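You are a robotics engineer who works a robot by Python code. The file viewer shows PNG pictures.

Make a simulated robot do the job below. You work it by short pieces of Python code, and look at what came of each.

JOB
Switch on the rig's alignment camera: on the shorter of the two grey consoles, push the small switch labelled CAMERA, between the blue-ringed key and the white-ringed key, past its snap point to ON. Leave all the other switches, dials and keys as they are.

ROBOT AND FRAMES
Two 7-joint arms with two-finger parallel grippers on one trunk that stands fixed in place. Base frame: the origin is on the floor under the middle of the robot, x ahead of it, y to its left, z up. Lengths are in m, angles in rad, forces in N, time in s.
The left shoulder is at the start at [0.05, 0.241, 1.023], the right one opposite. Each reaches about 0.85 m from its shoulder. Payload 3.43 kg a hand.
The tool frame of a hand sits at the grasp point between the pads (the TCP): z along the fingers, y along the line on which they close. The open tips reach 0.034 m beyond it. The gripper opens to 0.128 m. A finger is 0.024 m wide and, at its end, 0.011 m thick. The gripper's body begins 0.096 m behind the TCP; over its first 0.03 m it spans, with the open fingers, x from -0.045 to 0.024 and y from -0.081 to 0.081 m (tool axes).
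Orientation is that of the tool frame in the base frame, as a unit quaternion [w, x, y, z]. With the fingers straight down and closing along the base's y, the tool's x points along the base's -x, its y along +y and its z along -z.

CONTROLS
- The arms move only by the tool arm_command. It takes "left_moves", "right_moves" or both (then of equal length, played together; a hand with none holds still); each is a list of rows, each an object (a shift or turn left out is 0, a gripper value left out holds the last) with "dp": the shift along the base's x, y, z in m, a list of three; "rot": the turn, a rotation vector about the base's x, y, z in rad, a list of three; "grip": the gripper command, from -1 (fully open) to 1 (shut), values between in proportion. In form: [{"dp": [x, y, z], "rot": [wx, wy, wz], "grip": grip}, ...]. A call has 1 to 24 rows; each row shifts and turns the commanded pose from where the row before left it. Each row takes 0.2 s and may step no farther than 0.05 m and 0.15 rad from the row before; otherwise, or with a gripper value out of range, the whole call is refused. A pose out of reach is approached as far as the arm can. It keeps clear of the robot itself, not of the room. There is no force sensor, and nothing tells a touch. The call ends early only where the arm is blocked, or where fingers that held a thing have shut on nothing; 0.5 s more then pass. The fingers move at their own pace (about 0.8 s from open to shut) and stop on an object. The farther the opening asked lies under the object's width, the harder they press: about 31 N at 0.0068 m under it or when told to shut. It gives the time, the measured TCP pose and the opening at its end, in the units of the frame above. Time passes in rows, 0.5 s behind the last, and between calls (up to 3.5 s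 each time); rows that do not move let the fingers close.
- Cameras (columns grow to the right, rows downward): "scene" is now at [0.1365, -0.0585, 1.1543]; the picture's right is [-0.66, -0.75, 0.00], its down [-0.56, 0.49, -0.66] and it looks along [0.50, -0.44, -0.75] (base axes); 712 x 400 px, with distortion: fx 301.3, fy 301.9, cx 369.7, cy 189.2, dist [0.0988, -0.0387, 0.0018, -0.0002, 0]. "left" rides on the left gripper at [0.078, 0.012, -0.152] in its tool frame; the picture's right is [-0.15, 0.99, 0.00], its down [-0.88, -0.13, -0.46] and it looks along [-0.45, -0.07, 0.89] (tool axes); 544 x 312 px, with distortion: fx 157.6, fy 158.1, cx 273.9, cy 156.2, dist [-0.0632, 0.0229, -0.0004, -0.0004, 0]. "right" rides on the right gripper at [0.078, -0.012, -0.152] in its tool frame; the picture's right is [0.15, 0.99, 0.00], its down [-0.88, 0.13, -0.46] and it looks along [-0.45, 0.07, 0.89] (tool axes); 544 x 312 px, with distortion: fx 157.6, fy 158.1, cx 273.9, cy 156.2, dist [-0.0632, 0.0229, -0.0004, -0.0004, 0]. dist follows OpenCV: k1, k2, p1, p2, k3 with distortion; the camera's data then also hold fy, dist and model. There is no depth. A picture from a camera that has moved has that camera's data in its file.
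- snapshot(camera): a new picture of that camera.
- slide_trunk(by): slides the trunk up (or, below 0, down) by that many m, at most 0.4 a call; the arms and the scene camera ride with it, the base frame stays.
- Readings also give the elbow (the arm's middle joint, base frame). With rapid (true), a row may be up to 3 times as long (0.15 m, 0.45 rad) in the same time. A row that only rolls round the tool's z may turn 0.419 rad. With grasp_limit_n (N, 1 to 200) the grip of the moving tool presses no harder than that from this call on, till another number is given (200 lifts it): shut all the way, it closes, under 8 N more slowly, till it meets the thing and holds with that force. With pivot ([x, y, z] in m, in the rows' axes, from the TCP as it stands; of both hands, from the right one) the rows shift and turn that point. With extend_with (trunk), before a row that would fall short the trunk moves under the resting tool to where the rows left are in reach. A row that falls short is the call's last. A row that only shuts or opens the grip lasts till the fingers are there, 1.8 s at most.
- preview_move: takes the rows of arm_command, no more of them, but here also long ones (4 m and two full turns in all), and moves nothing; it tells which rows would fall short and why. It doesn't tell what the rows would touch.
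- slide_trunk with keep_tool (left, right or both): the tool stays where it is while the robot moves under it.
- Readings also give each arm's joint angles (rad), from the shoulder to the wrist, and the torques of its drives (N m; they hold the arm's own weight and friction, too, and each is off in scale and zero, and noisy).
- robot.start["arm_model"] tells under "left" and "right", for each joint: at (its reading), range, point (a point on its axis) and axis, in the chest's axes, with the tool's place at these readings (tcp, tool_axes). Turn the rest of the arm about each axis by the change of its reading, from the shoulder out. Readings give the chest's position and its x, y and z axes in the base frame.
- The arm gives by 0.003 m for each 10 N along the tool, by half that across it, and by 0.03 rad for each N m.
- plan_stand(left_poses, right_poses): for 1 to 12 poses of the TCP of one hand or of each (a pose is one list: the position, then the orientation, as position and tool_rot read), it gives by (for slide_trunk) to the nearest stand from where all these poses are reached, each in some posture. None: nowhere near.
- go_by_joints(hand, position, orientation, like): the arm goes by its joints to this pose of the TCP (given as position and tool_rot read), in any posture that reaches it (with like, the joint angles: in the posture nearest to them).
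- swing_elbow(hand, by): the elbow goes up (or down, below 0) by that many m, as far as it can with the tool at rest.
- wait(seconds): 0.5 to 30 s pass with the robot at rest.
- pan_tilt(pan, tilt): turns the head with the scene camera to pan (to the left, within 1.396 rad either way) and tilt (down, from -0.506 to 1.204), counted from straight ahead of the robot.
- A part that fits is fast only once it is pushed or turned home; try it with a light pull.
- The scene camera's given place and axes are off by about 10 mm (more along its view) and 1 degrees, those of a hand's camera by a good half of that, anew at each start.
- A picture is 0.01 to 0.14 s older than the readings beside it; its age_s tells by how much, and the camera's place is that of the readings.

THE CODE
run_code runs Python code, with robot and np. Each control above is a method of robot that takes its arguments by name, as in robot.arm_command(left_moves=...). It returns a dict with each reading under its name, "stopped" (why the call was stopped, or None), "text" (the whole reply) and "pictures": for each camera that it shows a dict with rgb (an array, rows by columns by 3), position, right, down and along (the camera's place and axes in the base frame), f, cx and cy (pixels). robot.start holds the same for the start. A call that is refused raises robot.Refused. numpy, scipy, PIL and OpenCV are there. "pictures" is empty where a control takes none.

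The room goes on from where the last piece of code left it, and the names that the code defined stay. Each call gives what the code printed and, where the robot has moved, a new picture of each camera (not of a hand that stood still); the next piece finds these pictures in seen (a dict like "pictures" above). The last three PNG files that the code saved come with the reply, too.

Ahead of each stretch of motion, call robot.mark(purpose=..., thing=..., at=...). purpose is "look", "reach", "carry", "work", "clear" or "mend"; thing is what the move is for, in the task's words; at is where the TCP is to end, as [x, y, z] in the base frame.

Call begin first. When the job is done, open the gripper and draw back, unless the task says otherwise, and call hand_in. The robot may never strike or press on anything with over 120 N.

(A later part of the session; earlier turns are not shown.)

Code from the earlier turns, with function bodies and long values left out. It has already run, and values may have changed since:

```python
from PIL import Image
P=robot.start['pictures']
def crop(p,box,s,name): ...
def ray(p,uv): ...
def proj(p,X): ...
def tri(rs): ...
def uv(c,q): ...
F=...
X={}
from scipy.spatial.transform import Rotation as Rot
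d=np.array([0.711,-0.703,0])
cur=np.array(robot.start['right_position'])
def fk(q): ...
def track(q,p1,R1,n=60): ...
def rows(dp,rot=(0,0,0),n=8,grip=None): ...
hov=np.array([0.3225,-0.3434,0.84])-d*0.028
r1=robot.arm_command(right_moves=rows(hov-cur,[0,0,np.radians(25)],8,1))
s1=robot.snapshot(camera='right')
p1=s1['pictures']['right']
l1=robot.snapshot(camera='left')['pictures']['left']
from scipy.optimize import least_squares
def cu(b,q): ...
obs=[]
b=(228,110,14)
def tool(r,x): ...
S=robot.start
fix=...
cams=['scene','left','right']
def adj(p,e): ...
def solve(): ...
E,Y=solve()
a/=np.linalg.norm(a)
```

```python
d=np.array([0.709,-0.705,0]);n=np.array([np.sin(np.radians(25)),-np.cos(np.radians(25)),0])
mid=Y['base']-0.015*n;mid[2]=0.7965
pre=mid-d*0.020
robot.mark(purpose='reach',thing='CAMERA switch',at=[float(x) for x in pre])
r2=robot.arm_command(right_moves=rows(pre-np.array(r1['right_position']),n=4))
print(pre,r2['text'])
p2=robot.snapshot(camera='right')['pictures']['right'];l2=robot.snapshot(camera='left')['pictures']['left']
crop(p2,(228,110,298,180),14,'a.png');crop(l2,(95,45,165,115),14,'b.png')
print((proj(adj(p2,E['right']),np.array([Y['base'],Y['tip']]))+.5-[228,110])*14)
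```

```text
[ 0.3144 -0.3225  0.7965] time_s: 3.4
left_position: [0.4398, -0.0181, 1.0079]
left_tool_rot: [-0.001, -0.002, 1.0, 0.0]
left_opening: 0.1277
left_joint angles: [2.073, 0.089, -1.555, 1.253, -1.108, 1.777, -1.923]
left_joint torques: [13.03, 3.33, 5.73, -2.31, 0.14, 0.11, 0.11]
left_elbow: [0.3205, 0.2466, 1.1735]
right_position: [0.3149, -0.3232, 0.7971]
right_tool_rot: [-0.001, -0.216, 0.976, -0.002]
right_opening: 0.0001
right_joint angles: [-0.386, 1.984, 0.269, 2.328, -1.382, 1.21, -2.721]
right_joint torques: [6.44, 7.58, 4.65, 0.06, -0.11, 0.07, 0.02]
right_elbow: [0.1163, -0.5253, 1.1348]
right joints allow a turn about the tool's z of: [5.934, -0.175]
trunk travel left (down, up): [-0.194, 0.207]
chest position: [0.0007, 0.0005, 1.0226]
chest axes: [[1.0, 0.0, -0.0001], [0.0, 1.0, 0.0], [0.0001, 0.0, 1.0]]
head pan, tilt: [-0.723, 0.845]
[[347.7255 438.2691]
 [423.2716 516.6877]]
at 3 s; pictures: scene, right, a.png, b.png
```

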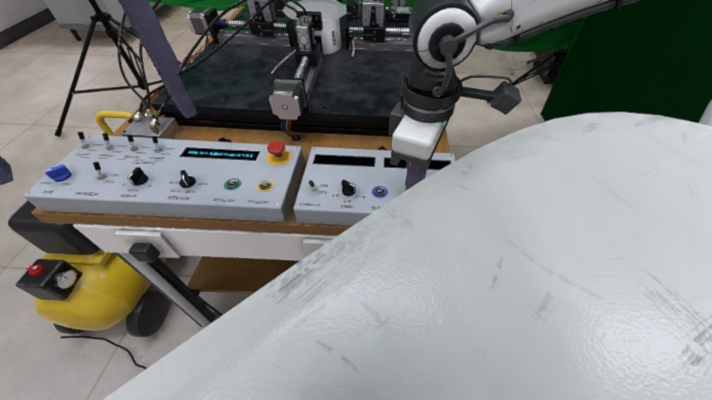

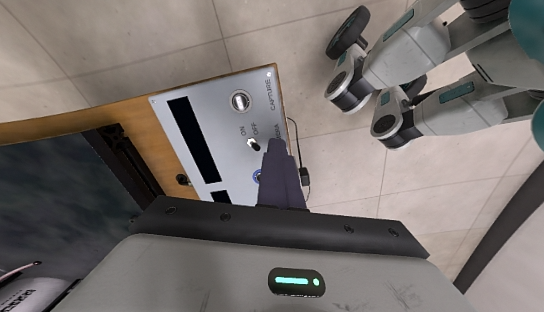

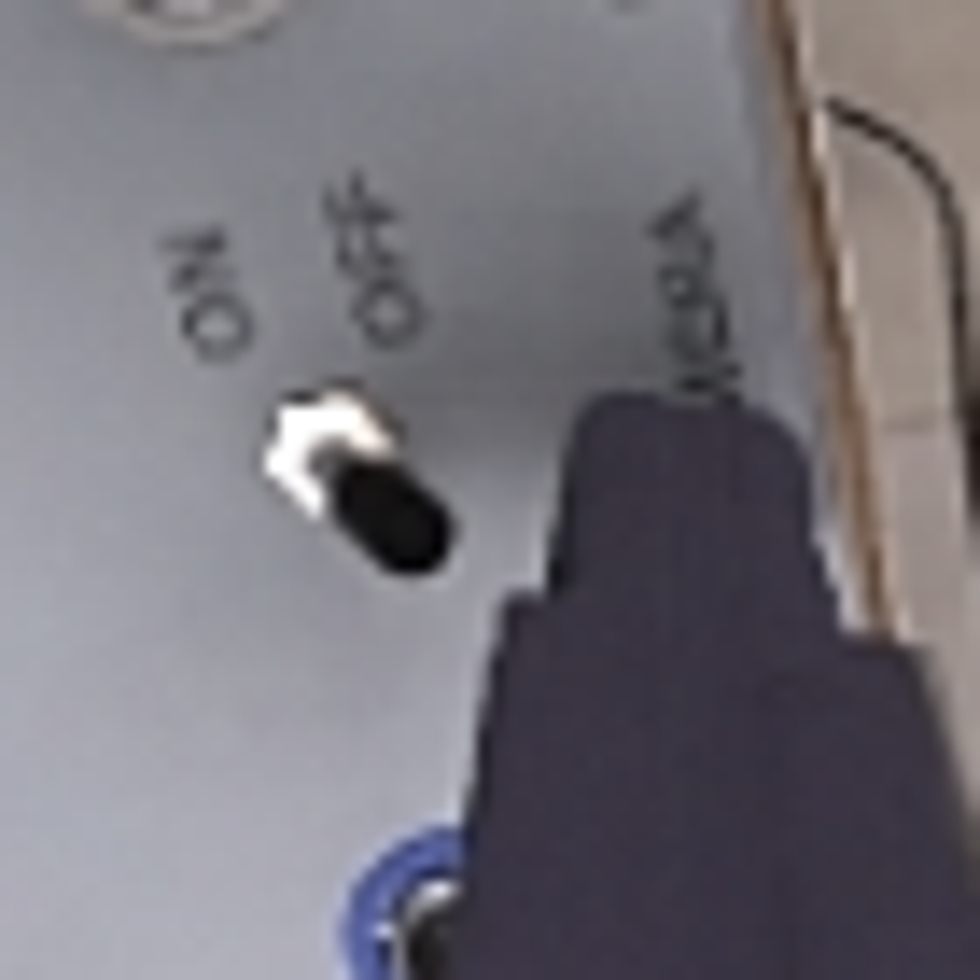

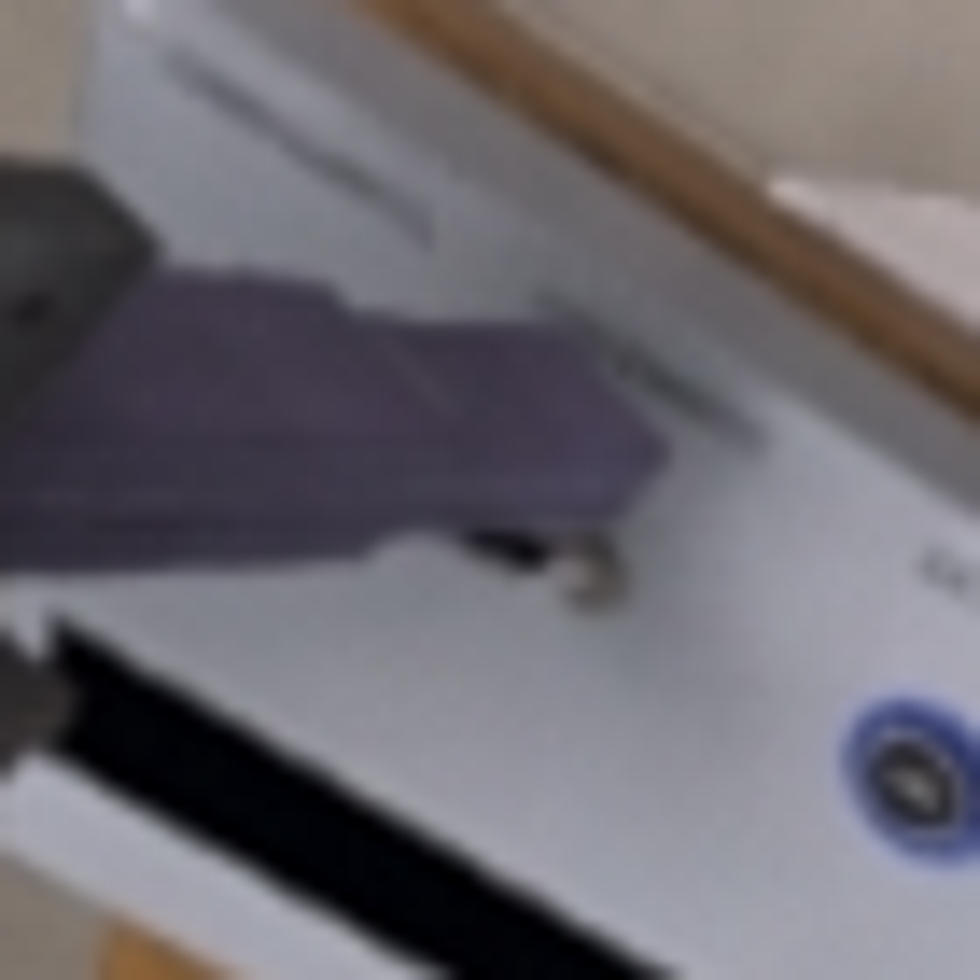

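```python
end=np.array(r2['right_position'])+d*0.025
robot.mark(purpose='work',thing='CAMERA switch',at=[float(x) for x in end])
r3=robot.arm_command(right_moves=rows(d*0.025,n=6))
print(end,r3['text'])
p3=robot.snapshot(camera='right')['pictures']['right'];l3=robot.snapshot(camera='left')['pictures']['left']
crop(p3,(228,110,298,180),14,'a.png');crop(l3,(95,45,165,115),14,'b.png')
on=Y['base']+d*.0102+[0,0,.0263]
print((proj(adj(p3,E['right']),np.array([Y['base'],Y['base']+[0,0,.028],on]))+.5-[228,110])*14)
```

```text
[ 0.3326 -0.3408  0.7971] time_s: 5.1
left_position: [0.4397, -0.0181, 1.0079]
left_tool_rot: [-0.001, -0.002, 1.0, 0.0]
left_opening: 0.1277
left_joint angles: [2.073, 0.089, -1.555, 1.253, -1.108, 1.777, -1.923]
left_joint torques: [13.21, 3.53, 5.71, -2.23, 0.14, 0.09, 0.13]
left_elbow: [0.3205, 0.2466, 1.1735]
right_position: [0.3326, -0.3411, 0.7977]
right_tool_rot: [0.0, -0.216, 0.976, -0.001]
right_opening: 0.0001
right_joint angles: [-0.394, 1.976, 0.267, 2.246, -1.365, 1.222, -2.805]
right_joint torques: [6.69, 7.97, 4.67, -0.35, -0.12, 0.15, -0.05]
right_elbow: [0.1165, -0.5257, 1.1316]
right joints allow a turn about the tool's z of: [6.109, -0.175]
trunk travel left (down, up): [-0.194, 0.207]
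chest position: [0.0006, 0.0005, 1.0226]
chest axes: [[1.0, 0.0, 0.0], [0.0, 1.0, 0.0], [0.0, 0.0, 1.0]]
head pan, tilt: [-0.723, 0.845]
[[578.8602 398.7498]
 [573.5958 510.1094]
 [463.9979 523.4122]]
at 5 s; pictures: scene, right, a.png, b.png
```

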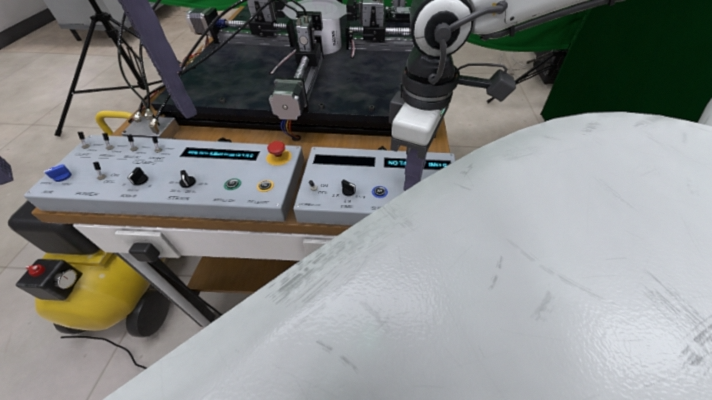

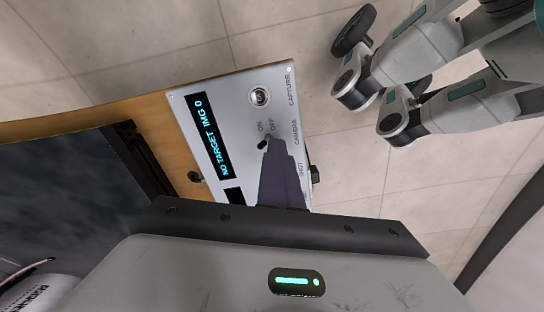

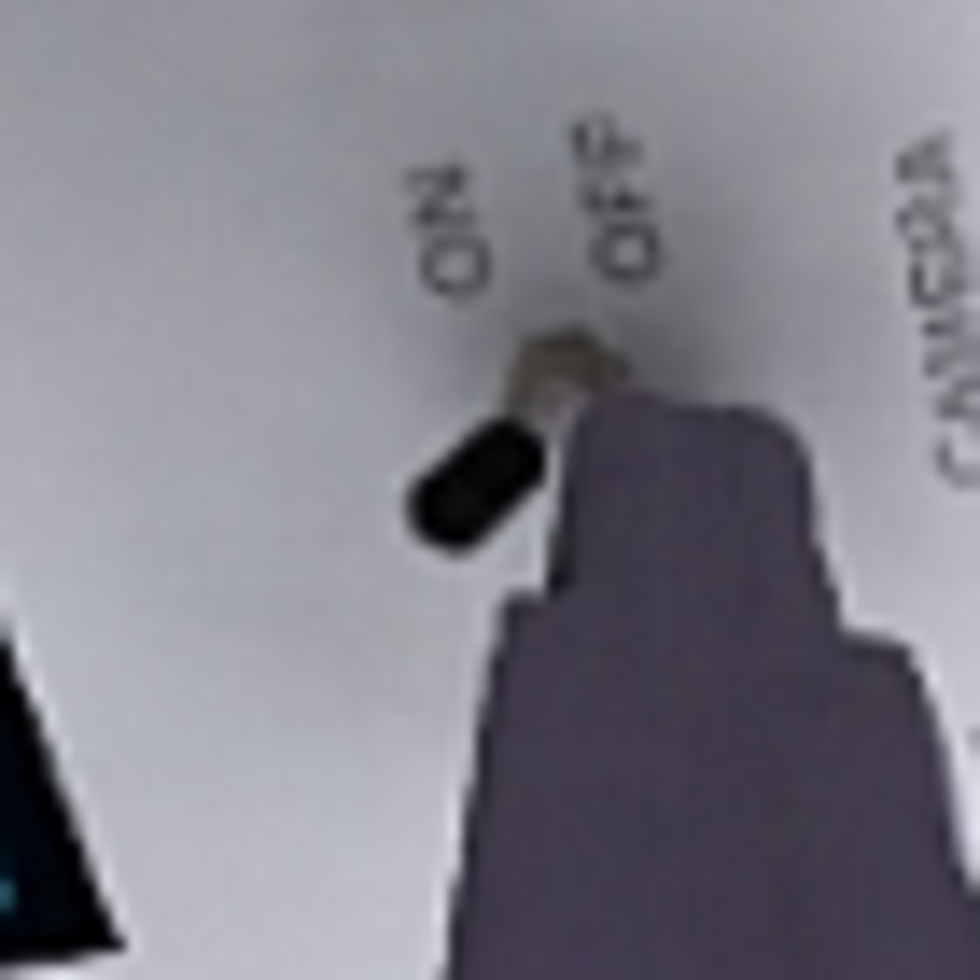

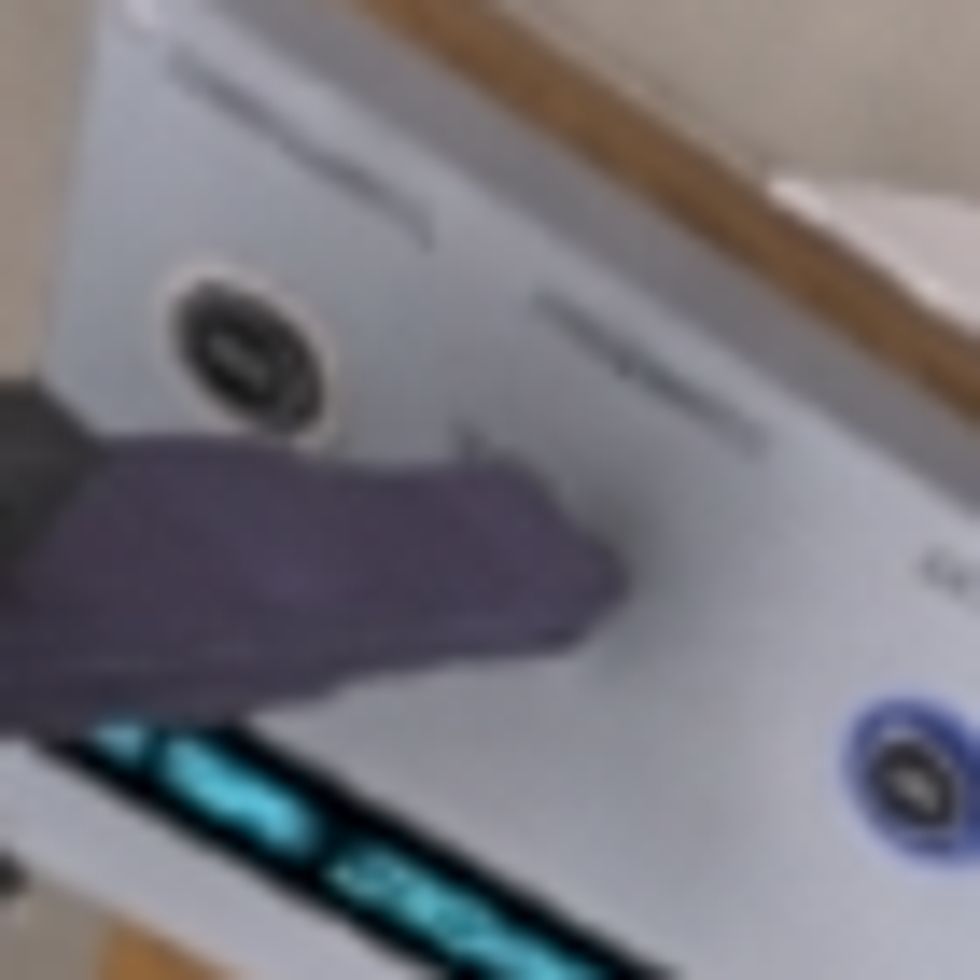

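```python
dp=-d*0.04+np.array([0,0,0.15])
robot.mark(purpose='clear',thing='CAMERA switch',at=[float(x) for x in np.array(r3['right_position'])+dp])
rs=rows(dp,n=8)
for r in rs[4:]: r['grip']=-1
r4=robot.arm_command(right_moves=rs);print(r4['text'])
p4=robot.snapshot(camera='right')['pictures']['right'];l4=robot.snapshot(camera='left')['pictures']['left'];c4=robot.snapshot(camera='scene')['pictures']['scene']
crop(p4,(195,55,335,205),7,'a.png');crop(l4,(80,30,240,170),7,'b.png')
Image.fromarray(np.vstack([P['scene']['rgb'][120:235,20:470],c4['rgb'][120:235,20:470]])).resize((1575,805),Image.BICUBIC).save('c.png')
```

```text
time_s: 7.1
left_position: [0.4397, -0.0182, 1.0079]
left_tool_rot: [-0.001, -0.002, 1.0, 0.0]
left_opening: 0.1277
left_joint angles: [2.073, 0.089, -1.555, 1.253, -1.108, 1.777, -1.923]
left_joint torques: [13.18, 4.09, 5.7, -2.02, 0.13, 0.07, 0.12]
left_elbow: [0.3205, 0.2466, 1.1735]
right_position: [0.3036, -0.3132, 0.9502]
right_tool_rot: [0.001, -0.216, 0.976, 0.0]
right_opening: 0.1281
right_joint angles: [-0.056, 2.061, 0.459, 2.213, -0.951, 1.56, -2.808]
right_joint torques: [5.21, 7.82, 4.16, -2.52, -0.13, 0.12, -0.03]
right_elbow: [0.0757, -0.5099, 1.1732]
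right joints allow a turn about the tool's z of: [6.109, -0.175]
trunk travel left (down, up): [-0.194, 0.207]
chest position: [0.0006, 0.0004, 1.0226]
chest axes: [[1.0, 0.0, 0.0], [0.0, 1.0, 0.0001], [0.0, -0.0001, 1.0]]
head pan, tilt: [-0.723, 0.845]
at 7 s; pictures: scene, right, a.png, b.png, c.png
```

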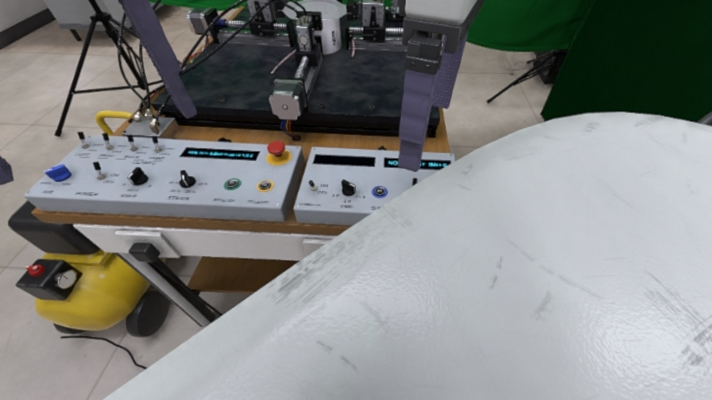

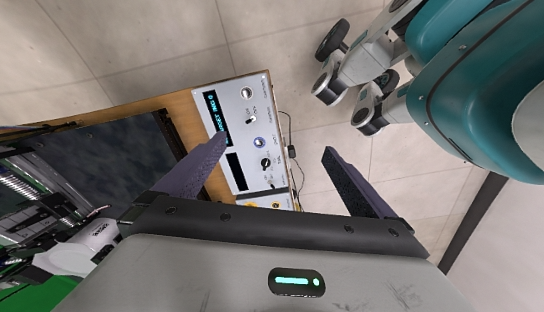

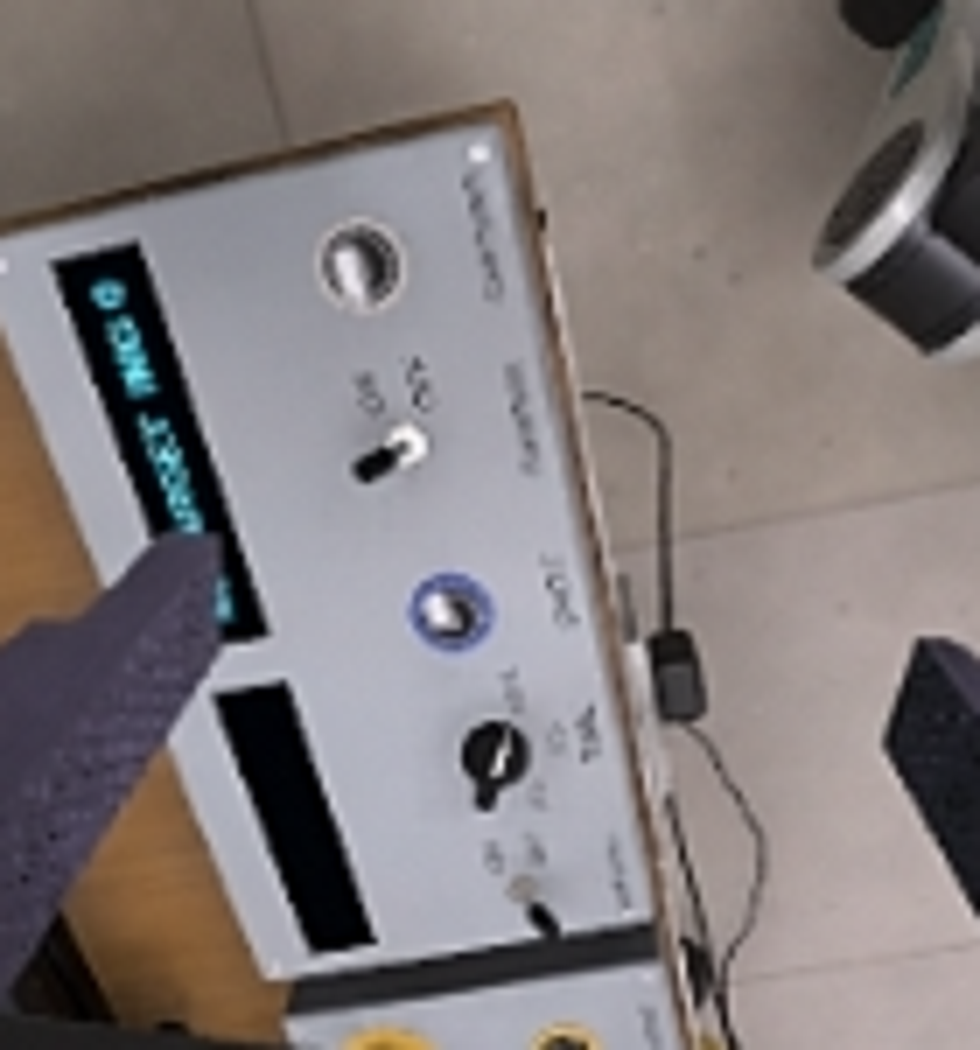

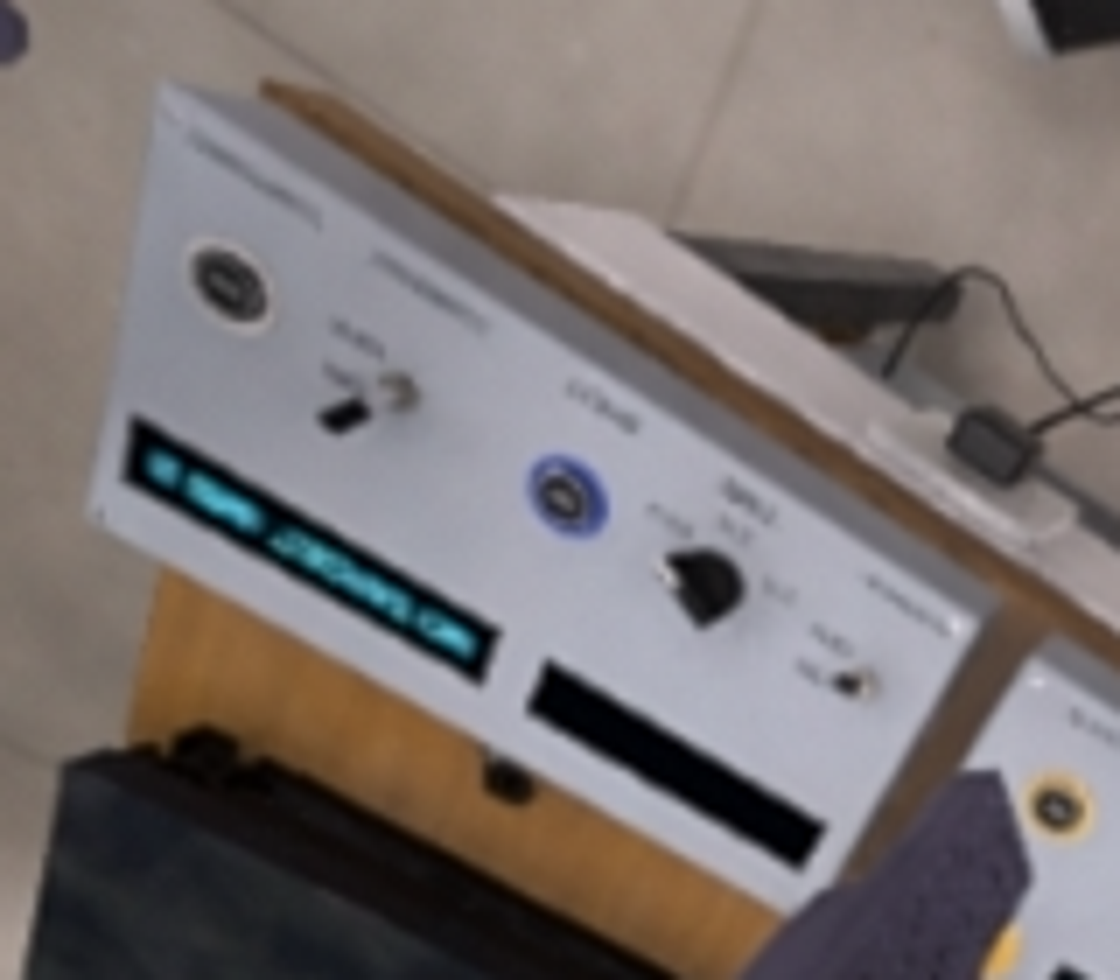

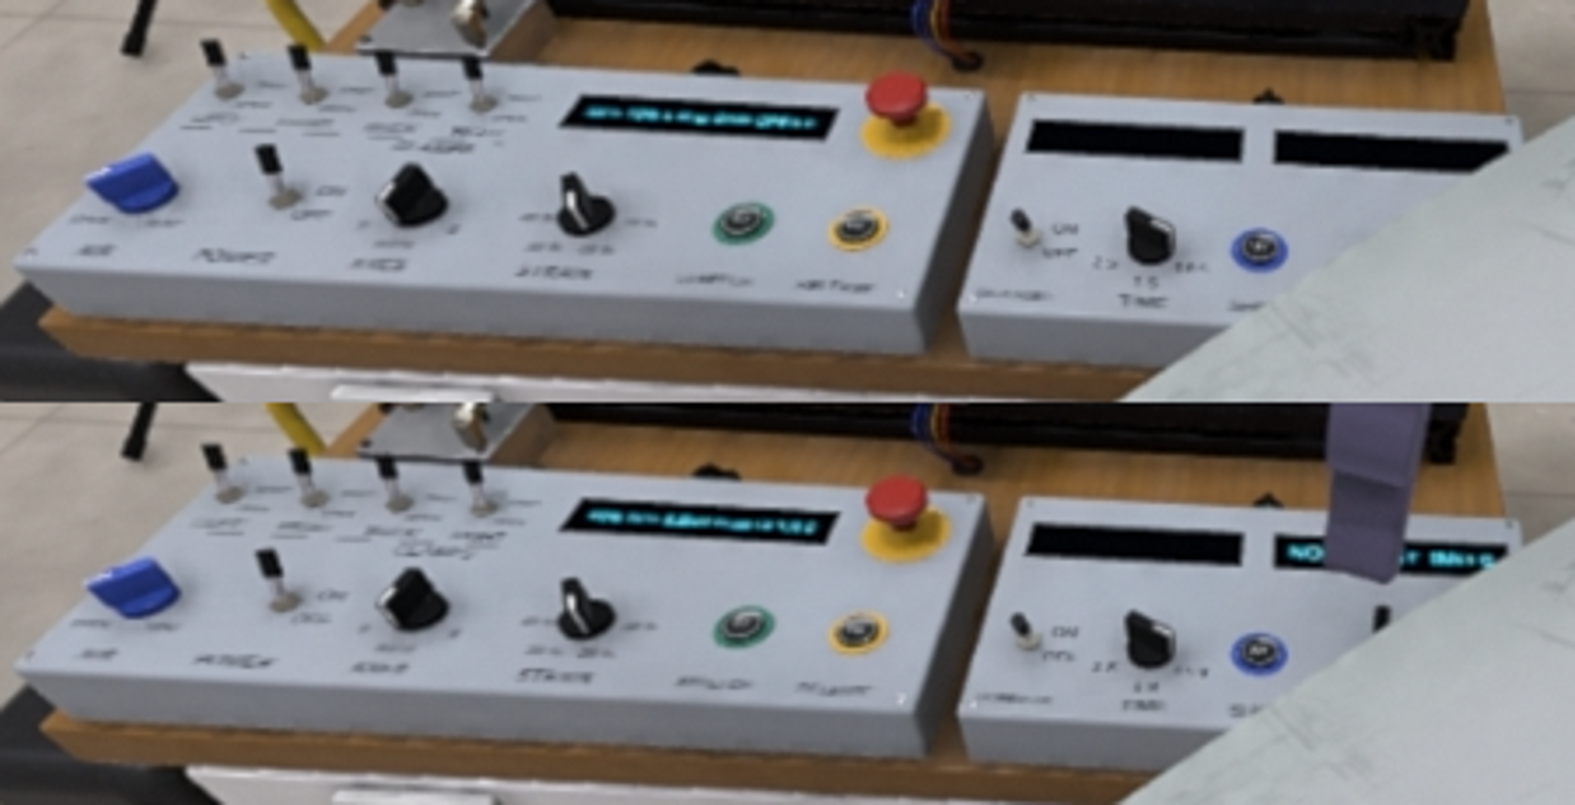

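Request:
hand_in()

```text
Handed in.
```

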